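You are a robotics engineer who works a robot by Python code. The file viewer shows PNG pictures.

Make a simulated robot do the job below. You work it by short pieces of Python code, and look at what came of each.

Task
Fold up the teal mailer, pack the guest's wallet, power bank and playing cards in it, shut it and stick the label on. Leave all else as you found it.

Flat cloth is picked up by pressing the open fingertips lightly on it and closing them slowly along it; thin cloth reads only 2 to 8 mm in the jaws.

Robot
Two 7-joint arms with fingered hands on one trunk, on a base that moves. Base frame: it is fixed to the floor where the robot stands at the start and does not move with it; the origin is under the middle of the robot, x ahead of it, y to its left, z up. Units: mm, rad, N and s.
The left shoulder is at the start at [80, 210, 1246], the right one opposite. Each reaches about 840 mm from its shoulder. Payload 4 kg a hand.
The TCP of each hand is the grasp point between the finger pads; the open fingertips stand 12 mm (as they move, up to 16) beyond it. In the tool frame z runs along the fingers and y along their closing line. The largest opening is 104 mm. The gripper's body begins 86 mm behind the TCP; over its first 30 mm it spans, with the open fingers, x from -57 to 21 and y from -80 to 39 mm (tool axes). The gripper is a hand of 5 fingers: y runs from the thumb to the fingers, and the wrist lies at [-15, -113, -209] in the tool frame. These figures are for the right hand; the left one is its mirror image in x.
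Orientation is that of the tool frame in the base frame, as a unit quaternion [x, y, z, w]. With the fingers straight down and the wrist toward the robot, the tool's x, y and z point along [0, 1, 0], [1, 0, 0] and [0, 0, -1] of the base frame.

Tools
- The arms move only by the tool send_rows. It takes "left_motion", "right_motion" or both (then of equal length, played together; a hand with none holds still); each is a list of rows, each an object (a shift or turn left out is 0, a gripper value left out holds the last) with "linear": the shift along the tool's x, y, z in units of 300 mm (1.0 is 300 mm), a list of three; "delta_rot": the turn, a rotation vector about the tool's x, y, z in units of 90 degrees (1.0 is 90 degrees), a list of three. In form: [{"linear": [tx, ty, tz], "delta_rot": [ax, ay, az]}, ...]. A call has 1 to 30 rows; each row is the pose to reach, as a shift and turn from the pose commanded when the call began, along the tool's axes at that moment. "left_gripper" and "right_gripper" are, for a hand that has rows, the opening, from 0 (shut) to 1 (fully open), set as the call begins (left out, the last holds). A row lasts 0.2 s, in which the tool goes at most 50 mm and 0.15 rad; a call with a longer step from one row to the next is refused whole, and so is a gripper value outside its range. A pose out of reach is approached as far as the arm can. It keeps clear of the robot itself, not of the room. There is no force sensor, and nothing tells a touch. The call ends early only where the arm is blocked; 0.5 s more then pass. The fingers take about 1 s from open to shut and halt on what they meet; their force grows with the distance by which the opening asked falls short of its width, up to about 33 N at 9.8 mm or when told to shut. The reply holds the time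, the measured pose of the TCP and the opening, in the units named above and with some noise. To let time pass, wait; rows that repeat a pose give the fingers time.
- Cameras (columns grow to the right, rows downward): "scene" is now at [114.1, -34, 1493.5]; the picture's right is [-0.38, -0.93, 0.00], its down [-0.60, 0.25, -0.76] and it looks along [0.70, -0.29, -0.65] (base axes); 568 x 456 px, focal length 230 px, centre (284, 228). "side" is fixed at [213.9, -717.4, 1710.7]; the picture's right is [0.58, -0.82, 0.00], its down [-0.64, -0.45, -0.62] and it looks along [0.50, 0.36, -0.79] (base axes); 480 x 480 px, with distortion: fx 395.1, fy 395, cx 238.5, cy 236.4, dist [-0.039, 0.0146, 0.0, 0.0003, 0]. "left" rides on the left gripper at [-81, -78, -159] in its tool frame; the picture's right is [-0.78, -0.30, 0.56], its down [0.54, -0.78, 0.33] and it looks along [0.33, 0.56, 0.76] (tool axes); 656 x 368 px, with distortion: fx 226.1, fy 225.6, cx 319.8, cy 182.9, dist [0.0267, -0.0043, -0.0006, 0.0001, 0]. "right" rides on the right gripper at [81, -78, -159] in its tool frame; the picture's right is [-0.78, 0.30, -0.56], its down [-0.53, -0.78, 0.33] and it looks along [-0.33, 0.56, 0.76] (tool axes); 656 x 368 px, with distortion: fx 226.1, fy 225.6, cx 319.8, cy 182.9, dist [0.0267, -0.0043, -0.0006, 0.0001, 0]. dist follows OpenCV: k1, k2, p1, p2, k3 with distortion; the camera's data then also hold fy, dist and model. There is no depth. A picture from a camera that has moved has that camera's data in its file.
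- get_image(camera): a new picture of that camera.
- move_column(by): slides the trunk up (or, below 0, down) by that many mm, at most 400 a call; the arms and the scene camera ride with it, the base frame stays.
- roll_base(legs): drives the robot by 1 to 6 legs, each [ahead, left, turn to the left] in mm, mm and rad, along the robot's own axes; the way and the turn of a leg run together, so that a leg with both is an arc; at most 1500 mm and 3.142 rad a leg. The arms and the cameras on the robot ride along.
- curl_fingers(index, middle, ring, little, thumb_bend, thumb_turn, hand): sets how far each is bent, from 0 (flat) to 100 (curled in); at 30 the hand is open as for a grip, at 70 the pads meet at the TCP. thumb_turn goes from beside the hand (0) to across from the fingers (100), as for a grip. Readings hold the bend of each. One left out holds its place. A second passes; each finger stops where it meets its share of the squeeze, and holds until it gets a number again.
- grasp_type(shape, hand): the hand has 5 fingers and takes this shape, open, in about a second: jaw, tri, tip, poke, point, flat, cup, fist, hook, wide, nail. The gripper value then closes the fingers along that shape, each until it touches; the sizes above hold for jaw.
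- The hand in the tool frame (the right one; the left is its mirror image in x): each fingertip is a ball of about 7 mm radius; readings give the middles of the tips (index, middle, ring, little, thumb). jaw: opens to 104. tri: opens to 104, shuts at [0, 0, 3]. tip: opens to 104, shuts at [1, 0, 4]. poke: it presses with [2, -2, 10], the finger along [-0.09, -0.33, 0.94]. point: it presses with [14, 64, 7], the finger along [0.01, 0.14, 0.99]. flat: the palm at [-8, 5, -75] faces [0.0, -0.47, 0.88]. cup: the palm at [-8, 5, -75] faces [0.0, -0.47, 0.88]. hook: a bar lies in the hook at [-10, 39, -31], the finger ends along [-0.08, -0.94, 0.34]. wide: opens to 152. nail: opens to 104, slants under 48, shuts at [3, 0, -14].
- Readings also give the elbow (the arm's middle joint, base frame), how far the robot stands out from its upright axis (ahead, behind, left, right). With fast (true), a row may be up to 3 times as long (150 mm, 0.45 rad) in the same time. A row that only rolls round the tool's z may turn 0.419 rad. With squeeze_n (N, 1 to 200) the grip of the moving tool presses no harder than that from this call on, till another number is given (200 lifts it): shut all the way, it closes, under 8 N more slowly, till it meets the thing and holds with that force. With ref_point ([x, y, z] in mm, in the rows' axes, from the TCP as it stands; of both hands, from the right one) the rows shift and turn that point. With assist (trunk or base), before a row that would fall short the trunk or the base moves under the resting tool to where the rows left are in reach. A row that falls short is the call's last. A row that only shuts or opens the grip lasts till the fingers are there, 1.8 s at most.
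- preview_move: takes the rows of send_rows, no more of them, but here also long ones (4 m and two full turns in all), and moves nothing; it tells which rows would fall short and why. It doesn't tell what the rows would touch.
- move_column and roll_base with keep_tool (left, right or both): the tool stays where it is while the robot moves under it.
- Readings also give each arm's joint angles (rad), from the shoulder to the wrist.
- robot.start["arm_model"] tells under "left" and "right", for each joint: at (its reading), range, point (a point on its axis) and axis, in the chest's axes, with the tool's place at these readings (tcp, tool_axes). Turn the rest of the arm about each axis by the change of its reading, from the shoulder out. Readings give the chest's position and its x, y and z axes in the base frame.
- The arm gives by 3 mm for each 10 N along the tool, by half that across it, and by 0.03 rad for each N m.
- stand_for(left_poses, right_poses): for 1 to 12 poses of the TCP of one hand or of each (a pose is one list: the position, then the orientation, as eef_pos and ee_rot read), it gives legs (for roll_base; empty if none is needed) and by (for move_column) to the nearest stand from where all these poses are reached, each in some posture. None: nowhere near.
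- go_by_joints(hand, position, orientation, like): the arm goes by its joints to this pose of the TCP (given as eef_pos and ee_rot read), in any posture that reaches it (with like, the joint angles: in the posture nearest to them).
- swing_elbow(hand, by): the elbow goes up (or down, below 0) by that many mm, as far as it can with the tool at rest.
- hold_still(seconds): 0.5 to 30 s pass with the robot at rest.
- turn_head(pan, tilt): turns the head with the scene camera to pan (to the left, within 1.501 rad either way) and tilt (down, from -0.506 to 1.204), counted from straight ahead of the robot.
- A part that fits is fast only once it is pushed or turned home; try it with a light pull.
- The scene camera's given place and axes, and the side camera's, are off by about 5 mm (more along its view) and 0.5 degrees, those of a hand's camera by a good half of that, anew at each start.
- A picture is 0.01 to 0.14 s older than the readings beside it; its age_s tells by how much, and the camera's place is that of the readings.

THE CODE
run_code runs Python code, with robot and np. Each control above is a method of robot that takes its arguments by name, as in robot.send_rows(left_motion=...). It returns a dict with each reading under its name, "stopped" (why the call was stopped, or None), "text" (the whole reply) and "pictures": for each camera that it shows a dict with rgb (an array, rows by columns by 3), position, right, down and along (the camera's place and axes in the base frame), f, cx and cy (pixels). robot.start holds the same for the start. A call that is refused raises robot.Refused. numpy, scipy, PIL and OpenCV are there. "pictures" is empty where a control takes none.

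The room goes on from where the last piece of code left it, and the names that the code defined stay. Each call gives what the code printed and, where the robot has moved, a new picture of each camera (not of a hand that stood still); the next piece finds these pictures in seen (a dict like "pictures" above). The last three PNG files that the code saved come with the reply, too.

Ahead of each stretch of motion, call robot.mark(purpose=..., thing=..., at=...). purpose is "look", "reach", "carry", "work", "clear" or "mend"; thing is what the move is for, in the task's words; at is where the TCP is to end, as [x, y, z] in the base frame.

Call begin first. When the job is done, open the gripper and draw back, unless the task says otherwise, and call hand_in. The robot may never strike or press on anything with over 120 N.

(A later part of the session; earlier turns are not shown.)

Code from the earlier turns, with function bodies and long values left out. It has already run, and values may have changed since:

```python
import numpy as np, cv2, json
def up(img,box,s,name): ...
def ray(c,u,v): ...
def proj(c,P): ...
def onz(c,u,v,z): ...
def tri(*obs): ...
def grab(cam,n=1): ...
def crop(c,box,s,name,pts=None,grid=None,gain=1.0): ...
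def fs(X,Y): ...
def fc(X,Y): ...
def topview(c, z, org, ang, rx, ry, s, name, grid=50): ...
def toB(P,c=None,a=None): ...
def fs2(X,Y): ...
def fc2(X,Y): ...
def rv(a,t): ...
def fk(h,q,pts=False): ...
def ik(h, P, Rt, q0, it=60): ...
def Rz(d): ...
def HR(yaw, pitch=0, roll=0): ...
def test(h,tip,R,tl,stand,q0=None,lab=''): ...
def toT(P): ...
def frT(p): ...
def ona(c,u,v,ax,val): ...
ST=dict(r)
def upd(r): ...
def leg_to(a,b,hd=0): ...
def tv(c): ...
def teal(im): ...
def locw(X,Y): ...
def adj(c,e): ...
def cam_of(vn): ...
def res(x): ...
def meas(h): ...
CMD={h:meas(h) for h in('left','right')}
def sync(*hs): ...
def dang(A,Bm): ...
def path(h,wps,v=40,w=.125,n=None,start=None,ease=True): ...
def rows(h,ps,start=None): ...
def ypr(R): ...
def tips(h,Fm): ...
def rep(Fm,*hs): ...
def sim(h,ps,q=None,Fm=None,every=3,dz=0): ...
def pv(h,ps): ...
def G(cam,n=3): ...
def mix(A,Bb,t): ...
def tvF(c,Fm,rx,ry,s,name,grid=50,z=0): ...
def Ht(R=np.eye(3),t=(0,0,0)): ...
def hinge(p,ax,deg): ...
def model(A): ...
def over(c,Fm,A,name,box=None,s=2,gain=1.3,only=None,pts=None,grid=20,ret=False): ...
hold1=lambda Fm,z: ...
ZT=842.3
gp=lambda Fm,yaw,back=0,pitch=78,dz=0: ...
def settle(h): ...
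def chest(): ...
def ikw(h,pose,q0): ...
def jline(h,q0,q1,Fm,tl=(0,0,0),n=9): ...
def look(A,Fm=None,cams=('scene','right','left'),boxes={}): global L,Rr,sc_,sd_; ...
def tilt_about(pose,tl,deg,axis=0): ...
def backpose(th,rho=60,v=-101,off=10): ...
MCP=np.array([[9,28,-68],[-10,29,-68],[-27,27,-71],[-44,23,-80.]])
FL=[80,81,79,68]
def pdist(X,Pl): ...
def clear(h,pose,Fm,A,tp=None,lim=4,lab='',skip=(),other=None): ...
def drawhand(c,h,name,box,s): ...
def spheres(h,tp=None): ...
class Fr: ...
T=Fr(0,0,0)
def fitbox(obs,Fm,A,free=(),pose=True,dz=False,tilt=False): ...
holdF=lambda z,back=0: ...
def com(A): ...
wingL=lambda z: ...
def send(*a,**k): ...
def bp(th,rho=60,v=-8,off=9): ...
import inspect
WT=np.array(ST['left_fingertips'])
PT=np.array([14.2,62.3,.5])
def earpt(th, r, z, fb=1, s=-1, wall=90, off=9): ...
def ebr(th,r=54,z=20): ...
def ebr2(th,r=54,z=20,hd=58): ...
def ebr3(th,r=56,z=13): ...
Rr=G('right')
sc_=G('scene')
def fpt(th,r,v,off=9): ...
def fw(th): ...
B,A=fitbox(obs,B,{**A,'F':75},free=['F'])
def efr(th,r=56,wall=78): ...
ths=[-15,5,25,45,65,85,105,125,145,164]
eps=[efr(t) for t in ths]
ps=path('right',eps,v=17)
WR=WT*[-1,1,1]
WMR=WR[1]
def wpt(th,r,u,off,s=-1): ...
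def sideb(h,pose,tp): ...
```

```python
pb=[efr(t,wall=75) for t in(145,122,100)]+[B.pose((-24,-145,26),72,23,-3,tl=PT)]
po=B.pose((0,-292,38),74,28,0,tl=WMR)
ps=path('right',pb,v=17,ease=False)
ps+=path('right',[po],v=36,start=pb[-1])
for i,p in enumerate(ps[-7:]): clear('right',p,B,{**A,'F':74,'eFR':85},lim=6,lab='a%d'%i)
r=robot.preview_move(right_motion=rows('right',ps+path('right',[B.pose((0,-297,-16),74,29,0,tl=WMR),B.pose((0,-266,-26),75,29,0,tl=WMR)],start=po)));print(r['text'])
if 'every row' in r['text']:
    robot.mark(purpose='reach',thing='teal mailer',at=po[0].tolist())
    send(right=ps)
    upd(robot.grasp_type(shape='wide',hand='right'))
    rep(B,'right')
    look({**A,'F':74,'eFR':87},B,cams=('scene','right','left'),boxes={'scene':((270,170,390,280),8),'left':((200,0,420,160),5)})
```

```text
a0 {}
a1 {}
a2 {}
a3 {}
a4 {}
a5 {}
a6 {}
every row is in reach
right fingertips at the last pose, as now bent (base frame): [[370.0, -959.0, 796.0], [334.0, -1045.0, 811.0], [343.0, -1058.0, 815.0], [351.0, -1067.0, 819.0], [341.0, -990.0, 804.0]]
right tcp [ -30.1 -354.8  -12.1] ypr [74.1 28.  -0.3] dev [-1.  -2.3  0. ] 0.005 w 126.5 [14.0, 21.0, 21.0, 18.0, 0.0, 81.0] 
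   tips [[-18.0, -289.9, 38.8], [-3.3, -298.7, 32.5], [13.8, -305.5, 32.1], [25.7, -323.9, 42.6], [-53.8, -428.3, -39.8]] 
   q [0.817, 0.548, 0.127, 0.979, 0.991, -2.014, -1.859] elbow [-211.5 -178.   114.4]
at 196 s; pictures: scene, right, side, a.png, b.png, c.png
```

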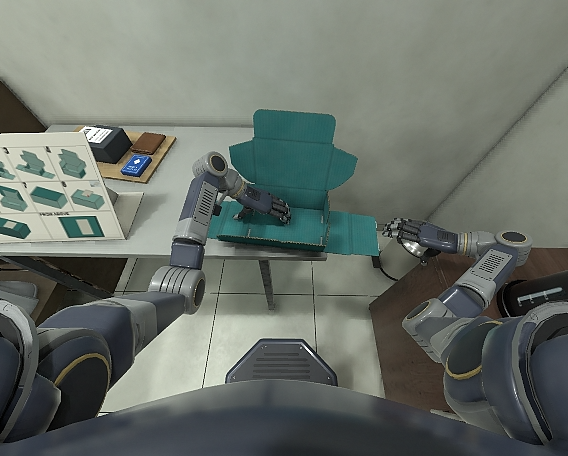

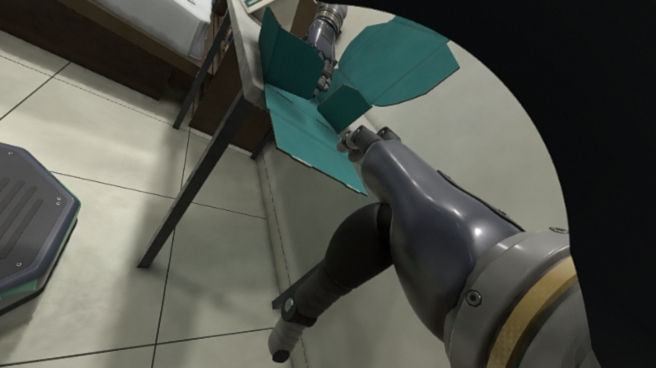

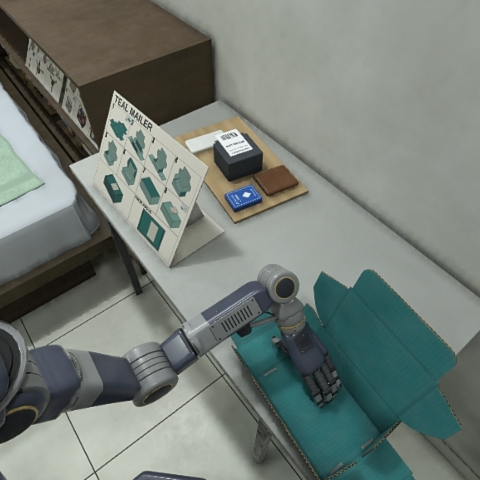

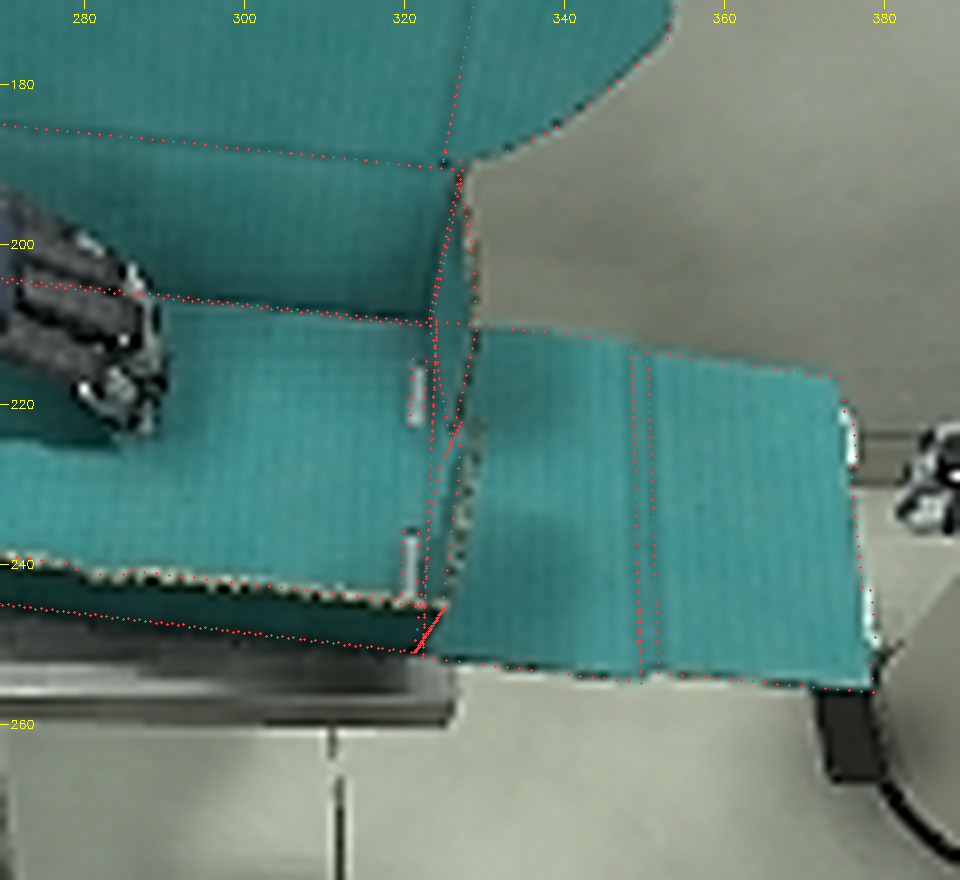

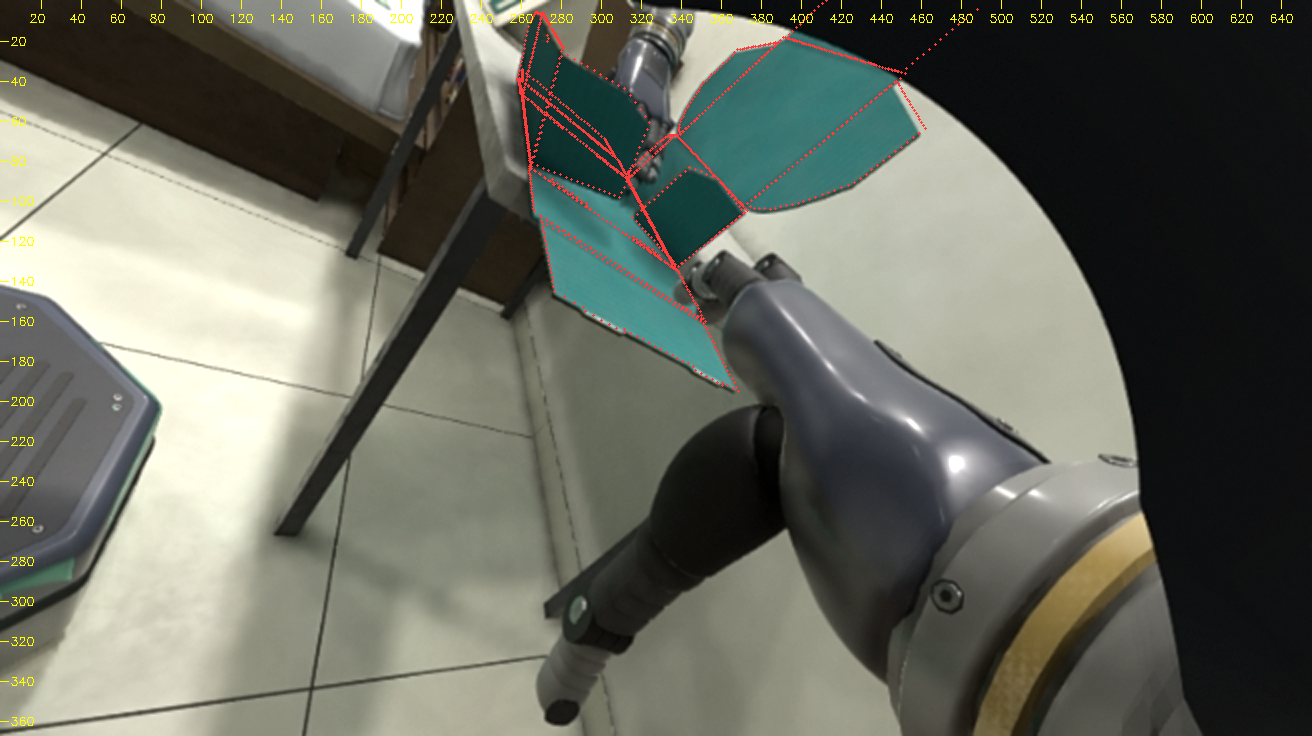

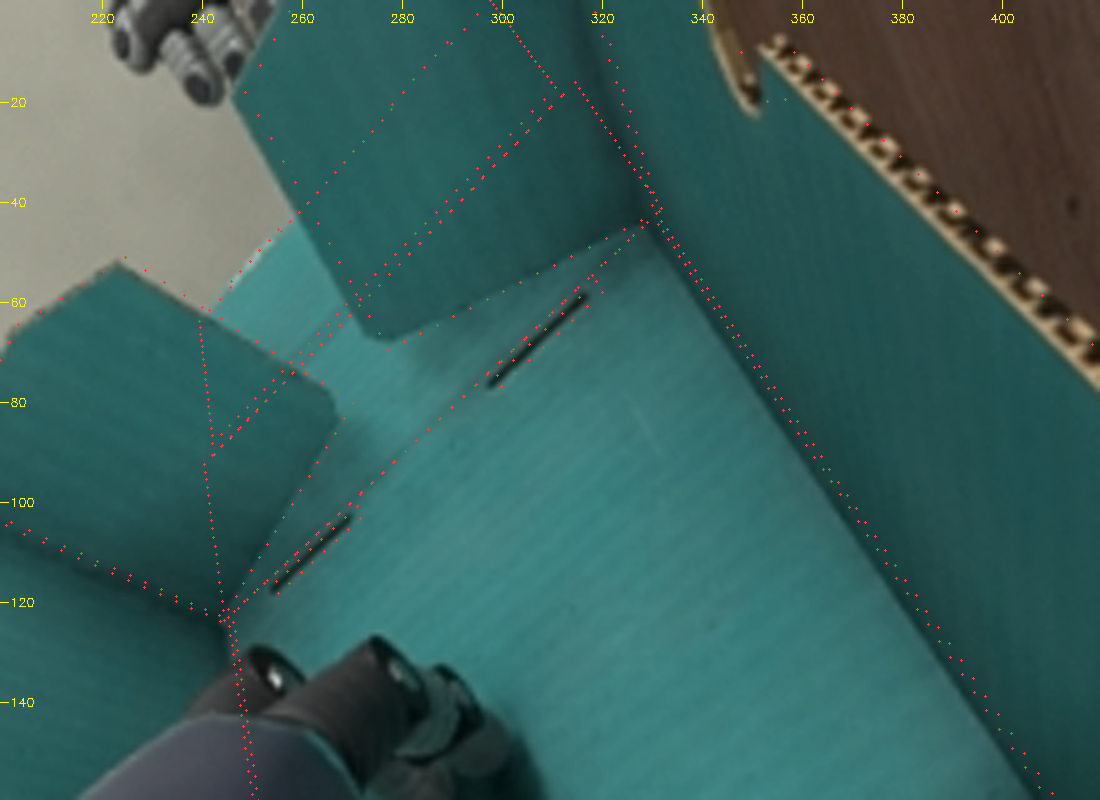

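```python
A.update(F=74,eFR=83)
def wl(th):
    return B.pose(wpt(th,np.interp(th,[0,40,80],[149,146,139]),-1,np.interp(th,[-3,0,15,35],[24,23,16,9])),np.interp(th,[0,70],[75,88]),np.interp(th,[0,15,70],[29,31,44]),0,tl=WMR)
d1=B.pose((0,-299,10),74,28.5,0,tl=WMR);d2=B.pose((0,-294,-20),74,29,0,tl=WMR)
ths=[-2,8,20,35,50,62,72]
wps=[wl(t) for t in ths]
for p in path('right',[d1,d2,wps[0]],v=12): clear('right',p,B,A,tp=WR,lim=6,lab=str(sideb('right',p,WR)))
for t,p in zip(ths,wps): clear('right',p,B,{**A,'oR':max(t,0)},tp=WR,lim=6,lab=str(t))
ap=path('right',[d1,d2,wps[0]],v=22)
lf=path('right',wps[1:],v=22,start=wps[0])
r=robot.preview_move(right_motion=rows('right',ap+lf));print(r['text'])
```

```text
('thD', 29) {}
('thD', 26) {}
('thD', 24) {}
('thM', 24) {'idxD:iR': 4}
('thM', 25) {}
('thM', 28) {}
('flange', 29) {}
('flange', 28) {'idxP:iR': 6, 'idxD:iR': 5}
('flange', 29) {'idxP:iR': 1, 'idxD:iR': 1, 'midP:iR': 5, 'midD:iR': 4, 'litD:iR': 5}
-2 {'idxP:iR': 1, 'idxD:iR': 1, 'midP:iR': 5, 'midD:iR': 4, 'litD:iR': 5}
8 {'idxP:iR': 2, 'idxD:iR': -1, 'midD:iR': 2, 'ringD:iR': 5, 'litD:iR': 1}
20 {'idxP:iR': 6, 'idxD:iR': 1, 'midD:iR': 2, 'ringD:iR': 4, 'litD:iR': 2}
35 {'idxD:iR': 0, 'midD:iR': 2, 'ringD:iR': 1, 'litD:iR': 4}
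50 {'idxD:iR': 0, 'midD:iR': 2, 'ringD:iR': 2}
62 {'idxD:iR': 1, 'midD:iR': 2, 'ringD:iR': 3}
72 {'idxD:iR': 1, 'midD:iR': 1, 'ringD:iR': 3}
every row is in reach
right fingertips at the last pose, as now bent (base frame): [[415.0, -870.0, 974.0], [431.0, -876.0, 972.0], [446.0, -886.0, 974.0], [454.0, -909.0, 983.0], [370.0, -981.0, 857.0]]
at 196 s; pictures: scene, side
```

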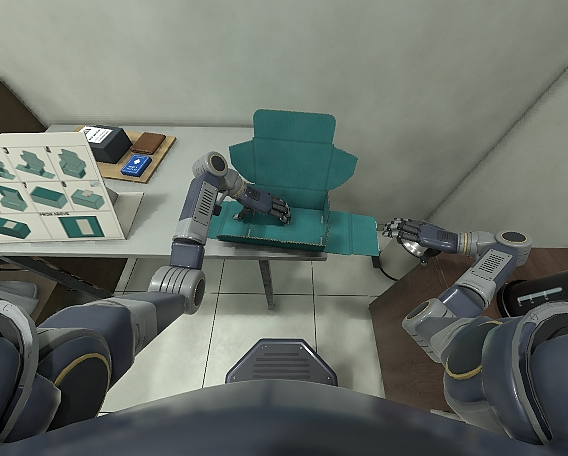

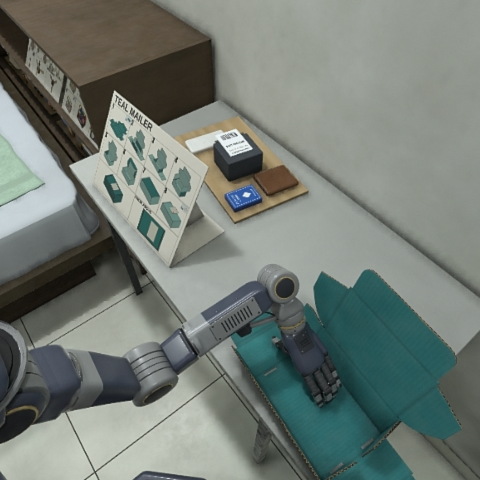

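```python
d1=B.pose((0,-301,10),74,28.5,0,tl=WMR);d2=B.pose((0,-298,-20),74,29,0,tl=WMR)
ap=path('right',[d1,d2,wps[0]],v=20)
robot.mark(purpose='reach',thing='teal mailer',at=wps[0][0].tolist())
send(right=ap)
rep(B,'right')
robot.mark(purpose='work',thing='teal mailer',at=wps[-1][0].tolist())
send(right=path('right',wps[1:],v=22))
rep(B)
print(ST['right_fingertips'])
look({**A,'oR':72},B,cams=('scene','right','left'),boxes={'scene':((270,150,410,280),7),'left':((140,0,420,160),4)})
```

```text
right tcp [ -29.2 -325.8  -81.6] ypr [74.8 29.1  0. ] dev [-0.4 -0.   0. ] 0.003 w 151.8 [14.0, 16.0, 13.0, 0.0, 0.0, 100.0] 
   tips [[-18.1, -260.9, -27.9], [-1.2, -265.2, -29.4], [14.3, -270.4, -27.1], [26.9, -289.9, -12.4], [-50.1, -403.7, -109.1]] 
   q [0.789, 0.517, 0.105, 0.775, 0.958, -1.868, -2.04] elbow [-213.4 -169.4  108.2]
left tcp [ 9.1 79.5 -7.9] ypr [-89.    1.3   0.5] dev [0.5 0.6 7.6] 0.009 w 152.0 [15.0, 16.0, 13.0, 0.0, 0.0, 100.0] 
   tips [[3.9, -2.4, 7.8], [21.3, -2.8, 7.8], [37.6, -2.3, 11.3], [56.0, 3.8, 30.6], [7.4, 163.9, 6.1]] 
   q [0.009, 0.658, -0.131, 1.079, 0.754, -1.688, -1.473] elbow [-147.2  344.   130.7]
right tcp [ -14.3 -217.8   62.7] ypr [88.2 44.3  0.2] dev [-0.3  1.1 -0. ] 0.007 w 151.7 [14.0, 16.0, 13.0, 0.0, 0.0, 100.0] 
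   tips [[-18.2, -168.7, 129.3], [-1.1, -167.4, 129.4], [14.9, -170.4, 132.3], [31.6, -189.8, 142.3], [-16.5, -288.4, 15.2]] 
   q [0.777, 0.527, -0.288, 1.072, 1.553, -1.937, -1.62] elbow [-215.  -175.   108.7]
[[5.7, 81.5, -13.5], [-11.4, 82.9, -12.4], [-27.4, 83.2, -16.2], [-44.7, 76.7, -36.6], [-0.2, -83.8, -15.2]]
at 200 s; pictures: scene, right, side, a.png, b.png, c.png
```

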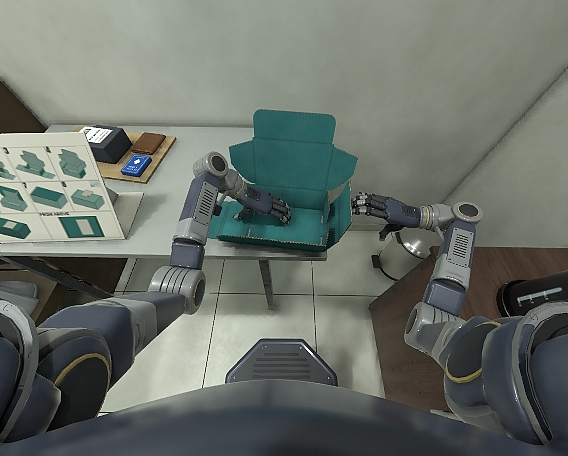

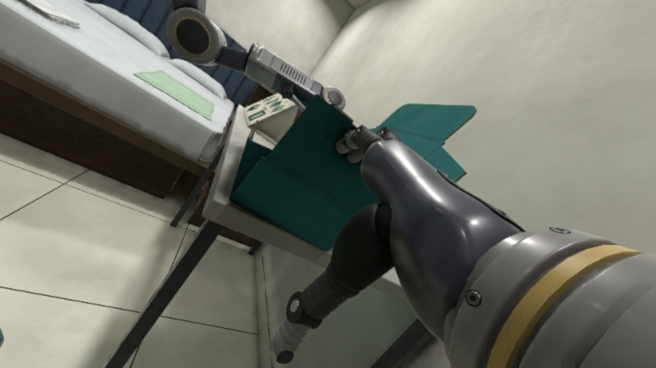

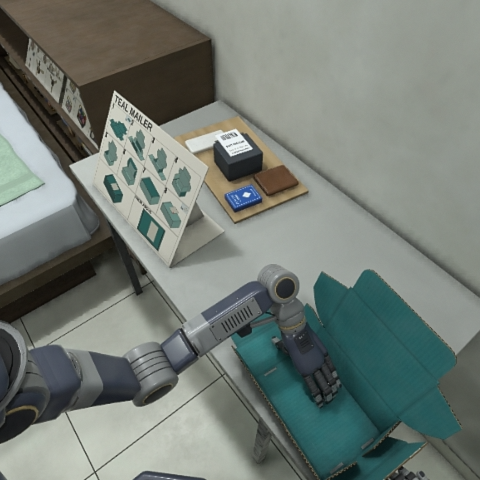

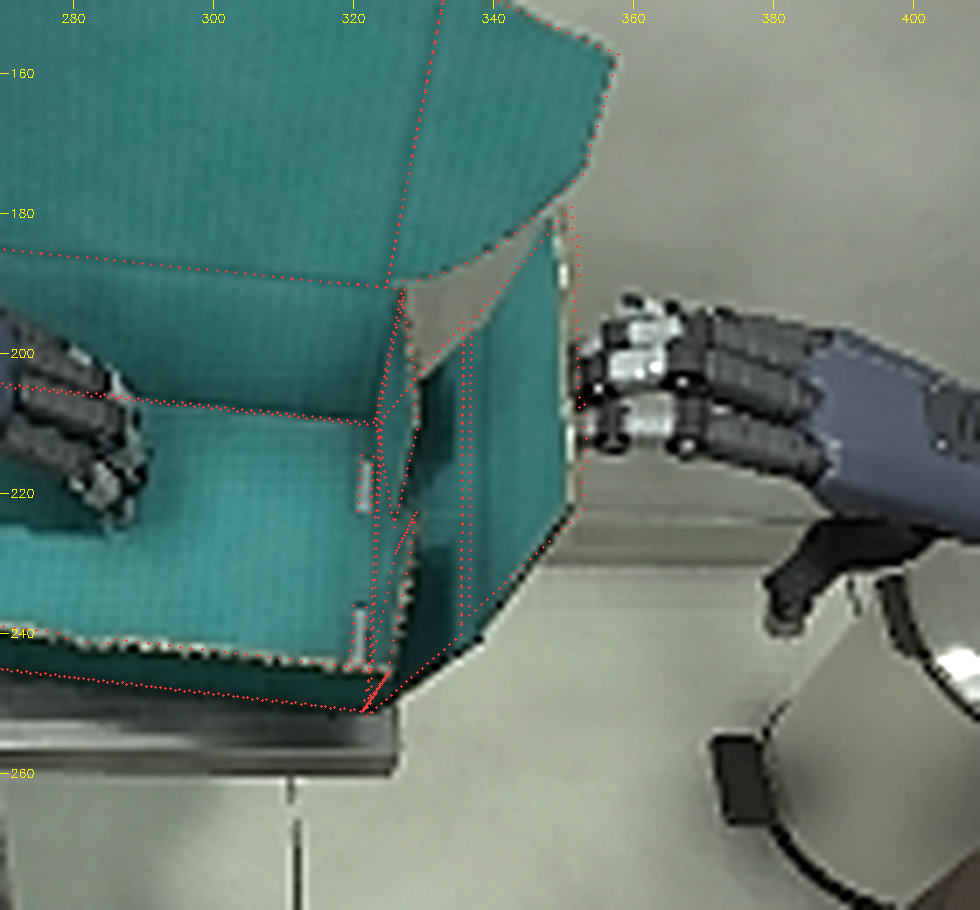

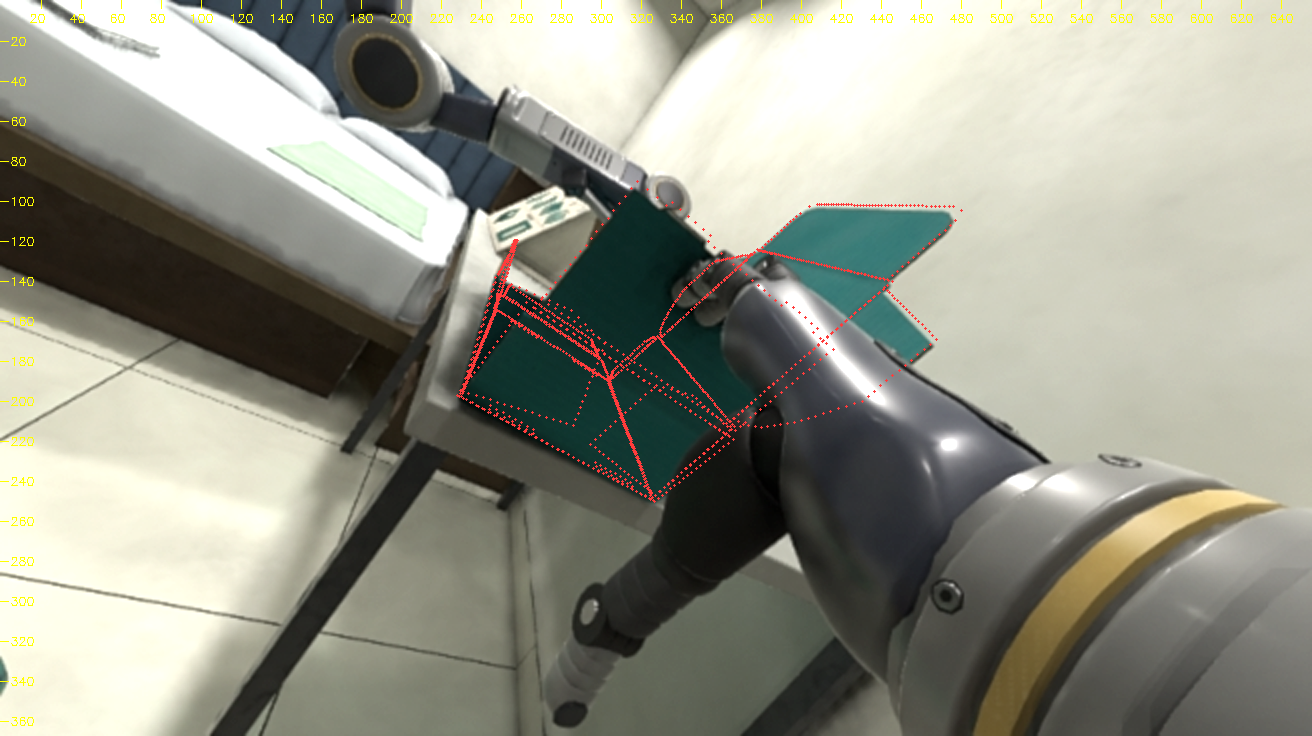

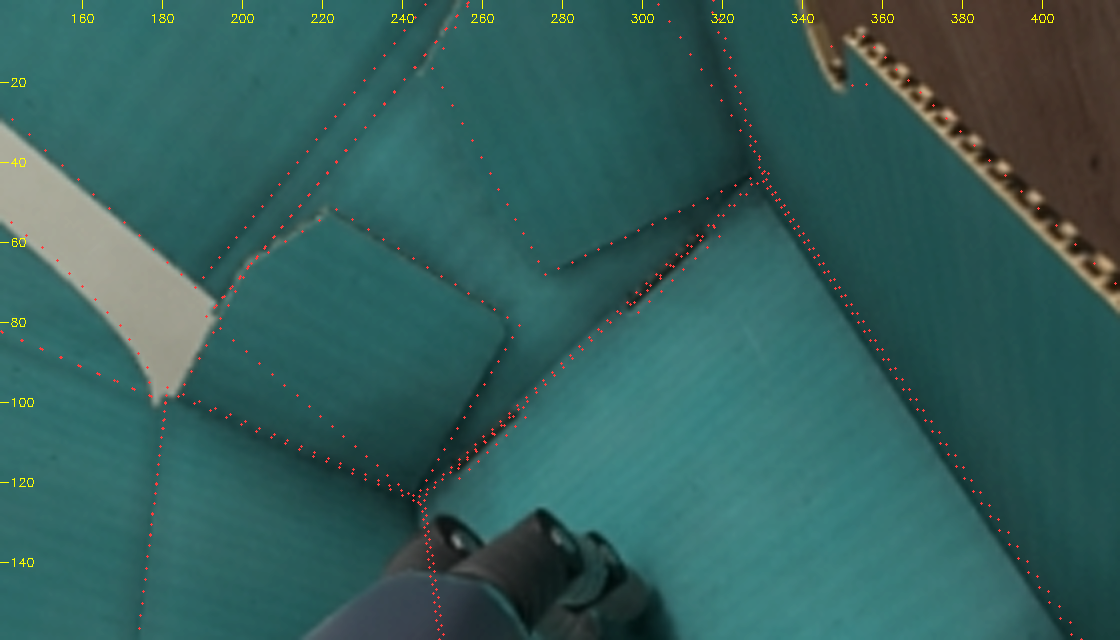

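```python
JM=np.array([-11,35,8.])
p=B.pose((-1,-126,134),89,44,0,tl=JM)
ps=path('right',[p],n=5,ease=False)
send(right=ps,rg=0.365)
rep(B,'right');print(ST['right_fingertips'])
look({**A,'oR':88},B,cams=('scene','right','left'),boxes={'scene':((270,150,410,280),7),'left':((140,0,420,160),4)})
```

```text
right tcp [ -14.7 -158.6  115.2] ypr [89.3 44.3  0.3] dev [-2.1 -2.  -0.3] 0.008 w 38.9 [60.0, 55.0, 49.0, 49.0, 60.0, 100.0] 
   tips [[-20.1, -141.4, 127.9], [-2.8, -136.8, 132.4], [14.2, -134.4, 139.7], [29.1, -140.8, 149.0], [-16.5, -170.2, 102.8]] 
   q [0.663, 0.489, -0.288, 1.302, 1.602, -1.838, -1.4] elbow [-213.1 -159.5  108.7]
[[5.7, 21.1, 2.8], [-11.5, 27.8, 2.9], [-28.4, 34.8, -0.5], [-43.3, 36.9, -11.6], [1.6, -17.0, 0.7]]
at 203 s; pictures: scene, right, side, a.png, b.png, c.png
```

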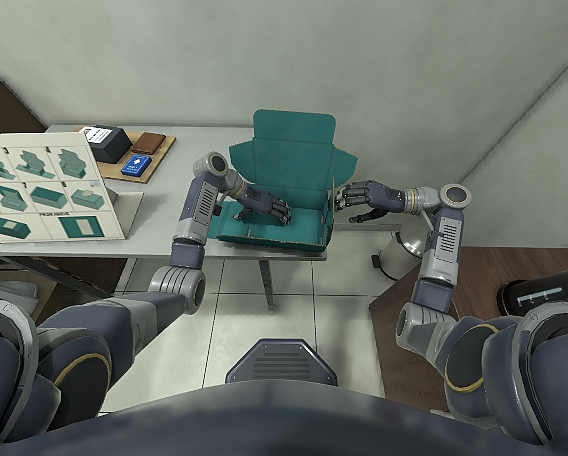

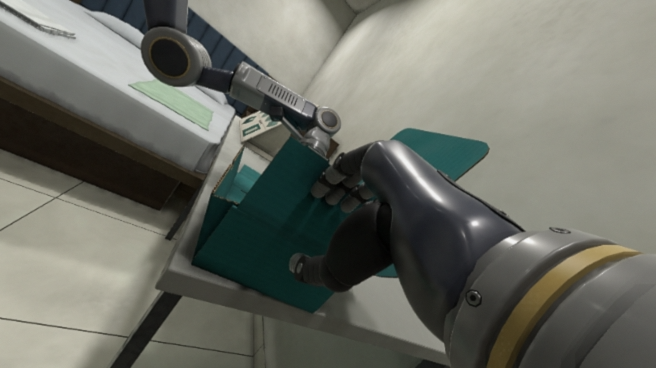

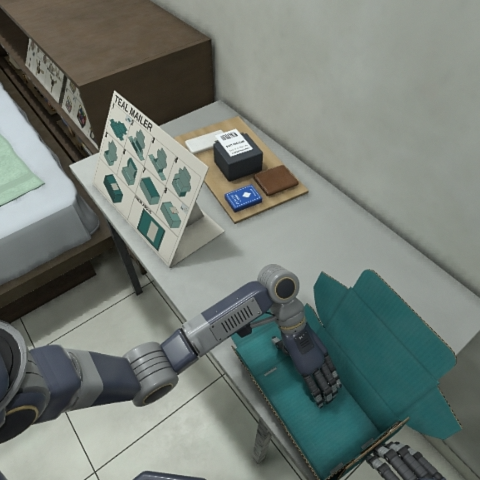

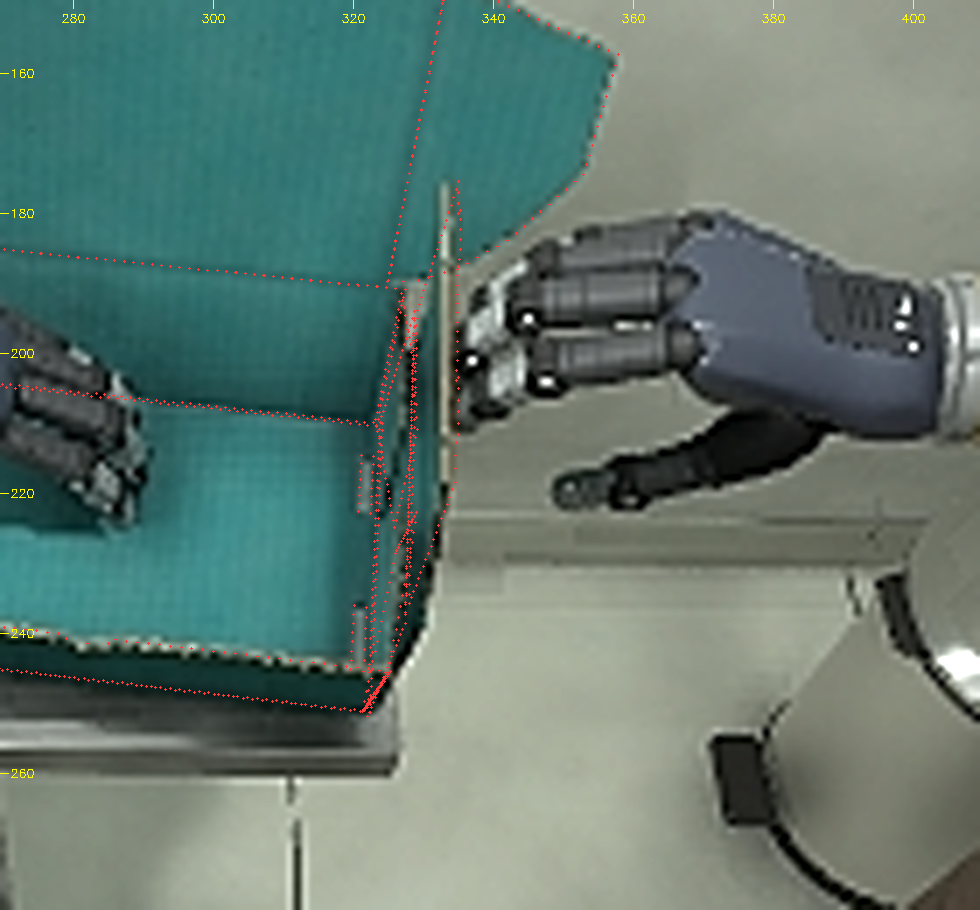

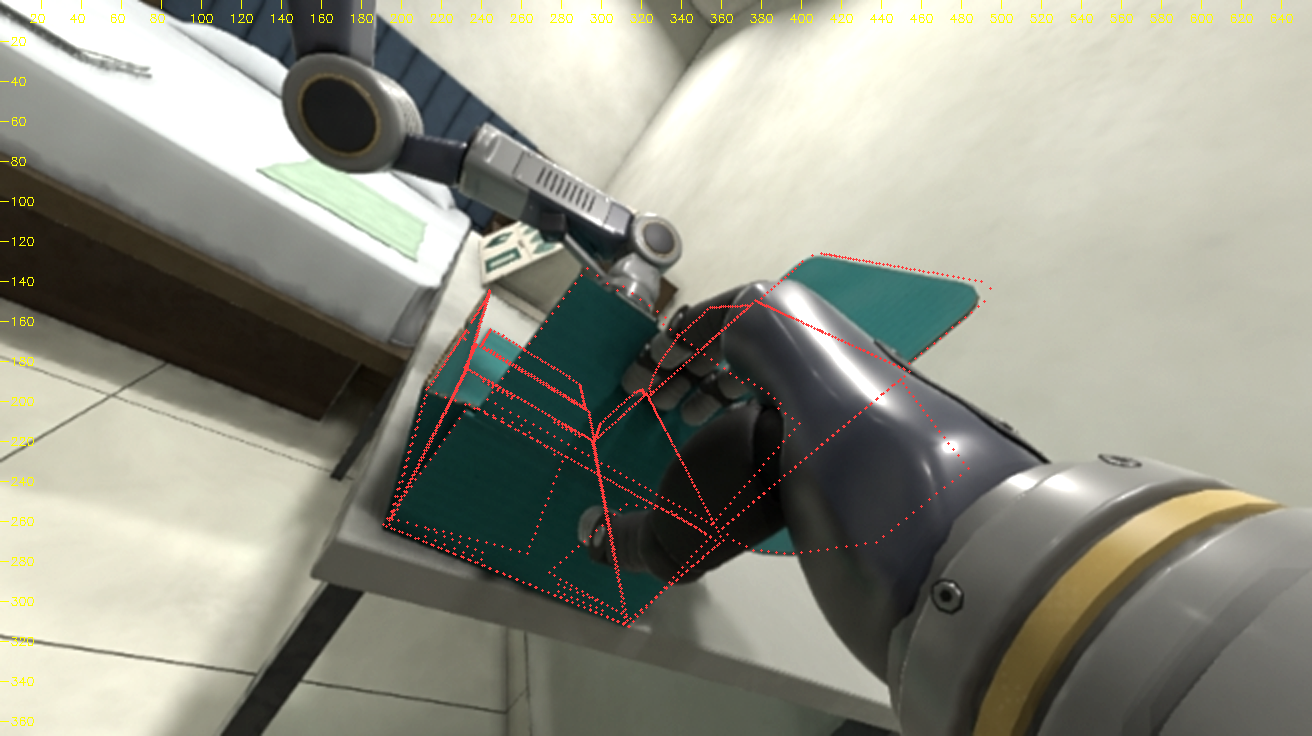

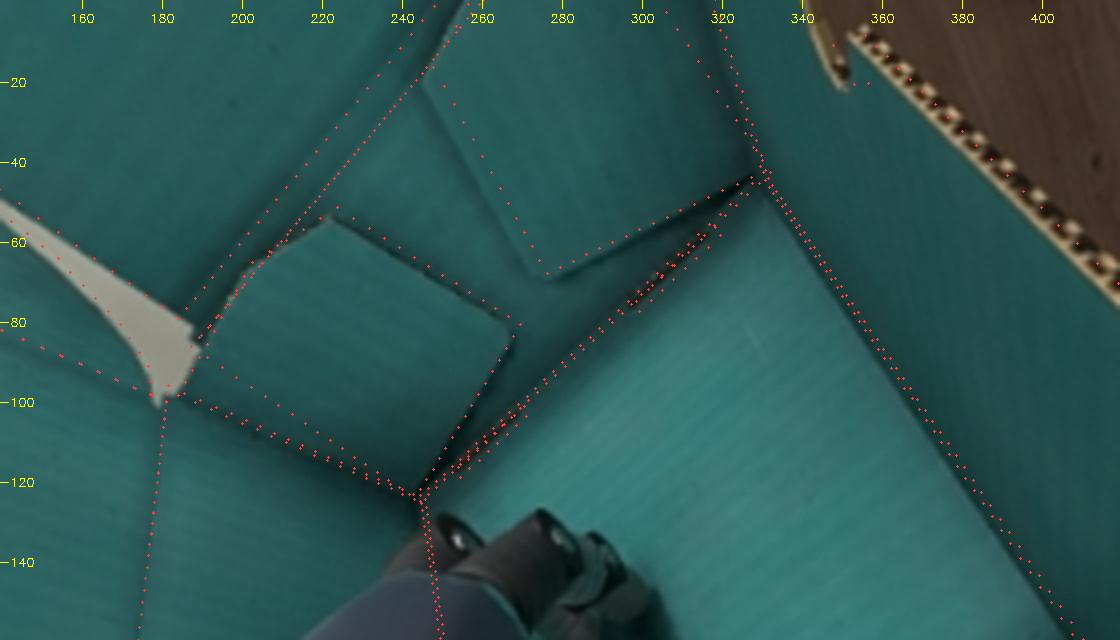

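```python
r=robot.get_image(camera='right');print(r['text']);upd(r);rep(B,'right');print(ST['right_fingertips'])
P,R=meas('right');W=P+np.array(ST['right_fingertips'])@R.T
over(Rr,B,None,'a.png',box=(240,120,440,320),s=5,pts=W,gain=2);over(sc_,B,None,'b.png',box=(310,170,400,250),s=10,pts=W)
```

```text
taken
right tcp [ -14.7 -158.6  115.2] ypr [89.3 44.3  0.3] dev [-2.1 -2.  -0.3] 0.008 w 38.9 [60.0, 55.0, 49.0, 49.0, 60.0, 100.0] 
   tips [[-20.1, -141.4, 127.9], [-2.8, -136.8, 132.4], [14.2, -134.4, 139.7], [29.1, -140.8, 149.0], [-16.5, -170.2, 102.8]] 
   q [0.663, 0.489, -0.288, 1.302, 1.602, -1.838, -1.4] elbow [-213.1 -159.5  108.7]
[[5.7, 21.1, 2.8], [-11.5, 27.8, 2.9], [-28.4, 34.8, -0.5], [-43.3, 36.9, -11.6], [1.6, -17.0, 0.7]]
at 203 s; pictures: a.png, b.png
```

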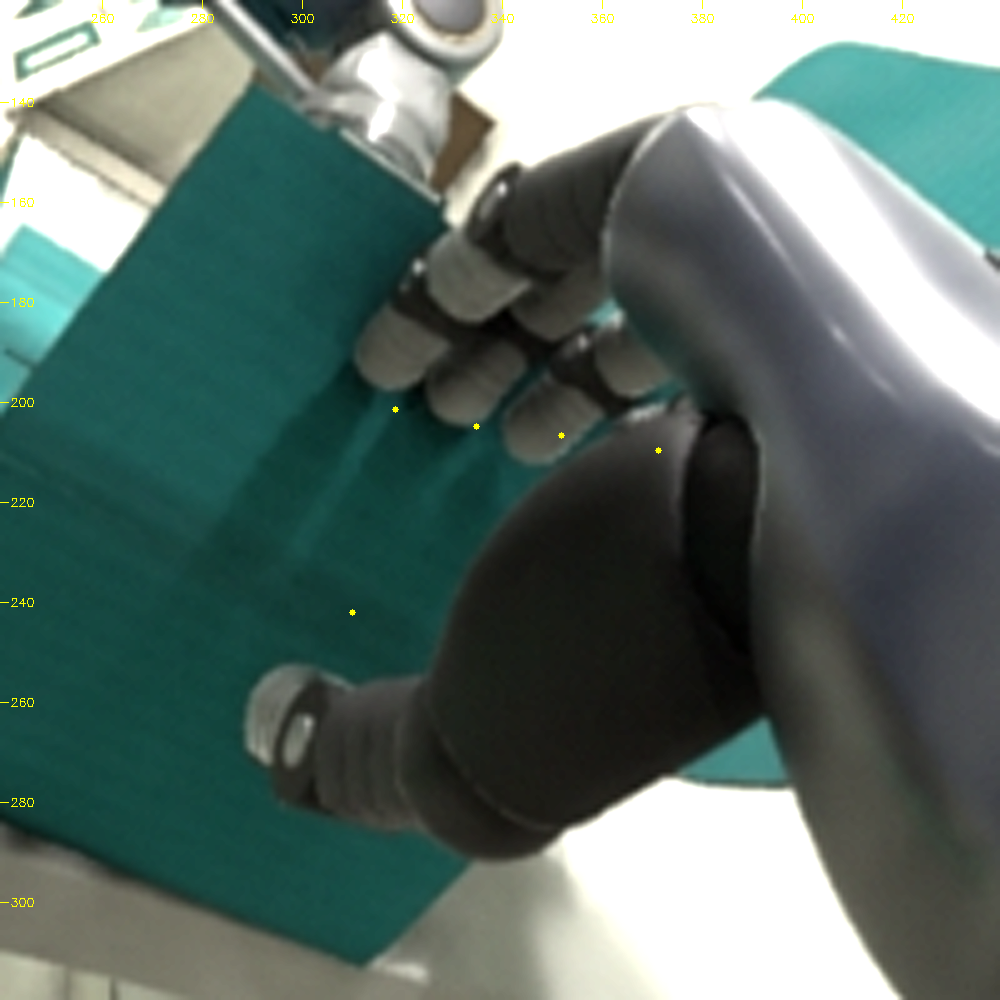

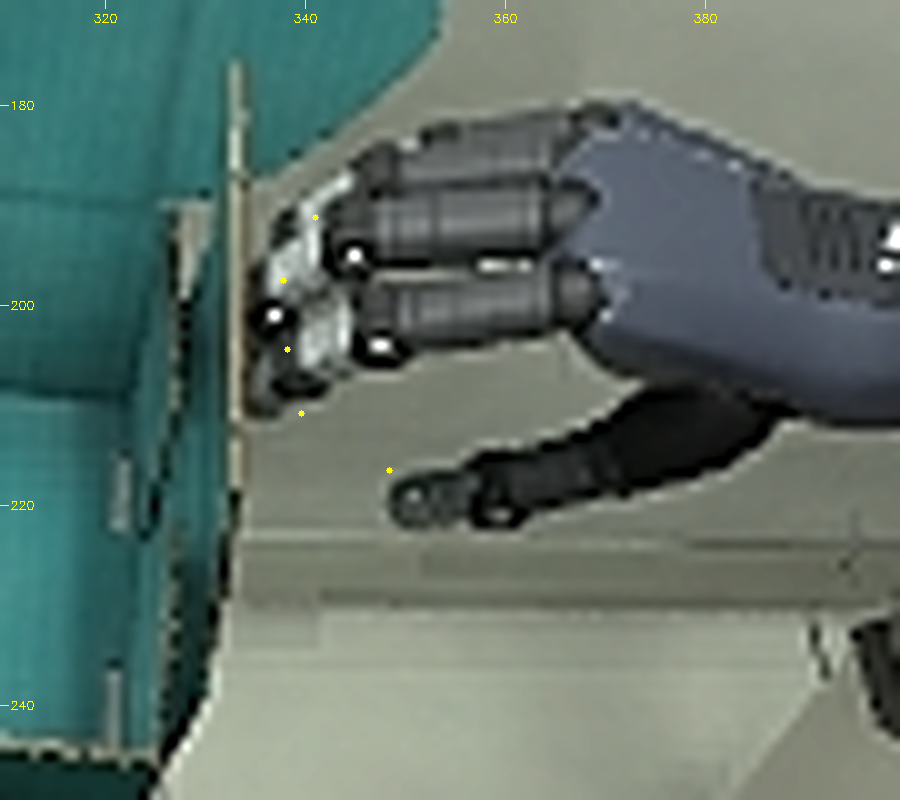

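```python
def now_tips(h):
    r=robot.preview_move(**{h+'_motion':[{'linear':[0,0,0]}]});W=np.array(r[h+' fingertips at the last pose, as now bent (base frame)']);P,R=CMD[h];return (W-P)@R
J55=now_tips('right');print(J55.round(1))
JM=J55[1].copy();JT=J55[4].copy()
def rb(ph,r):
    t=np.radians(ph);return B.pose((-1,-116+r*np.sin(t)-9*np.cos(t),80+r*np.cos(t)+9*np.sin(t)),90,44,0,tl=JM)
ws=[rb(25,52),rb(50,46),rb(70,41),rb(90,37)]
for p in ws: print(B.l(p[0]+J55@p[1].T).round(0).tolist())
```

```text
[[  7.9  34.    3.1]
 [ -9.2  35.4   3. ]
 [-26.   34.2  -0.9]
 [-40.9  36.5 -12.6]
 [  2.  -35.9   2.2]]
[[-18.0, -103.0, 130.0], [-1.0, -102.0, 131.0], [16.0, -106.0, 133.0], [31.0, -112.0, 143.0], [-12.0, -154.0, 82.0]]
[[-18.0, -87.0, 115.0], [-1.0, -87.0, 116.0], [16.0, -90.0, 118.0], [31.0, -97.0, 128.0], [-12.0, -138.0, 68.0]]
[[-18.0, -81.0, 101.0], [-1.0, -81.0, 102.0], [16.0, -84.0, 104.0], [31.0, -91.0, 114.0], [-12.0, -132.0, 54.0]]
[[-18.0, -80.0, 88.0], [-1.0, -79.0, 89.0], [16.0, -83.0, 91.0], [31.0, -89.0, 101.0], [-12.0, -131.0, 40.0]]
at 203 s; pictures: scene, side
```

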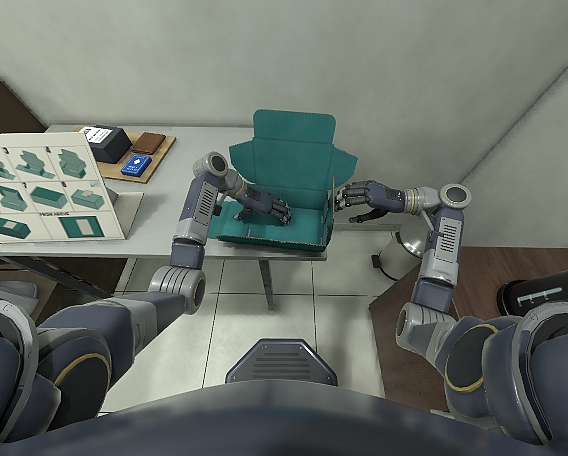

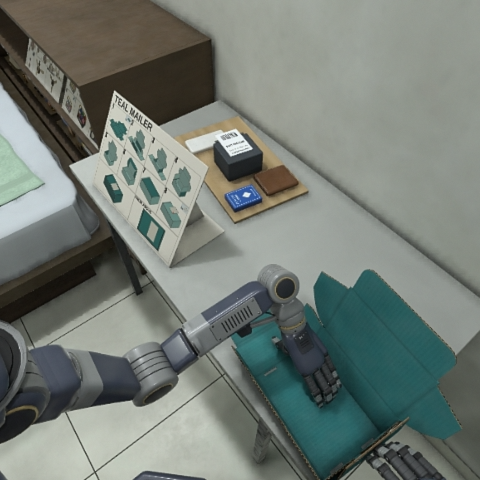

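```python
JM=np.array([-11,35.4,3.]);JT=np.array([0.5,-35.9,2.2])
ws=[rb(25,52),rb(50,46),rb(70,42),B.pose((-1,-77,91),90,44,0,tl=JM)]
robot.mark(purpose='work',thing='teal mailer',at=ws[-1][0].tolist())
send(right=path('right',ws,v=11))
rep(B);print(ST['right_fingertips'])
look({**A,'oR':89,'sR':60,'iR':25},B,cams=('scene','right','left'),boxes={'scene':((270,150,410,280),7),'left':((100,0,420,200),4)})
```

```text
left tcp [ 8.7 79.5 -7.9] ypr [-88.9   1.3   0.6] dev [0.2 0.7 7.6] 0.011 w 152.0 [15.0, 16.0, 13.0, 0.0, 0.0, 100.0] 
   tips [[3.7, -2.3, 7.9], [21.5, -3.2, 7.4], [37.3, -2.1, 11.5], [55.7, 4.0, 30.8], [6.8, 164.0, 6.0]] 
   q [0.009, 0.66, -0.131, 1.077, 0.756, -1.686, -1.475] elbow [-147.2  344.   130.7]
right tcp [ -13.8 -105.3   71.8] ypr [90.  44.7 -0.3] dev [-1.8 -0.7  3.3] 0.013 w 57.5 [47.0, 46.0, 49.0, 49.0, 50.0, 100.0] 
   tips [[-19.9, -77.5, 94.5], [-2.7, -75.3, 95.2], [14.4, -80.9, 96.8], [29.3, -87.2, 106.2], [-13.8, -127.8, 45.4]] 
   q [0.559, 0.424, -0.319, 1.239, 1.564, -1.712, -1.524] elbow [-223.3 -140.8  100.2]
[[6.0, 35.7, 3.4], [-11.3, 37.7, 4.5], [-28.4, 34.8, -0.5], [-43.3, 36.9, -11.6], [0.1, -34.6, 3.0]]
at 206 s; pictures: scene, right, side, a.png, b.png, c.png
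```

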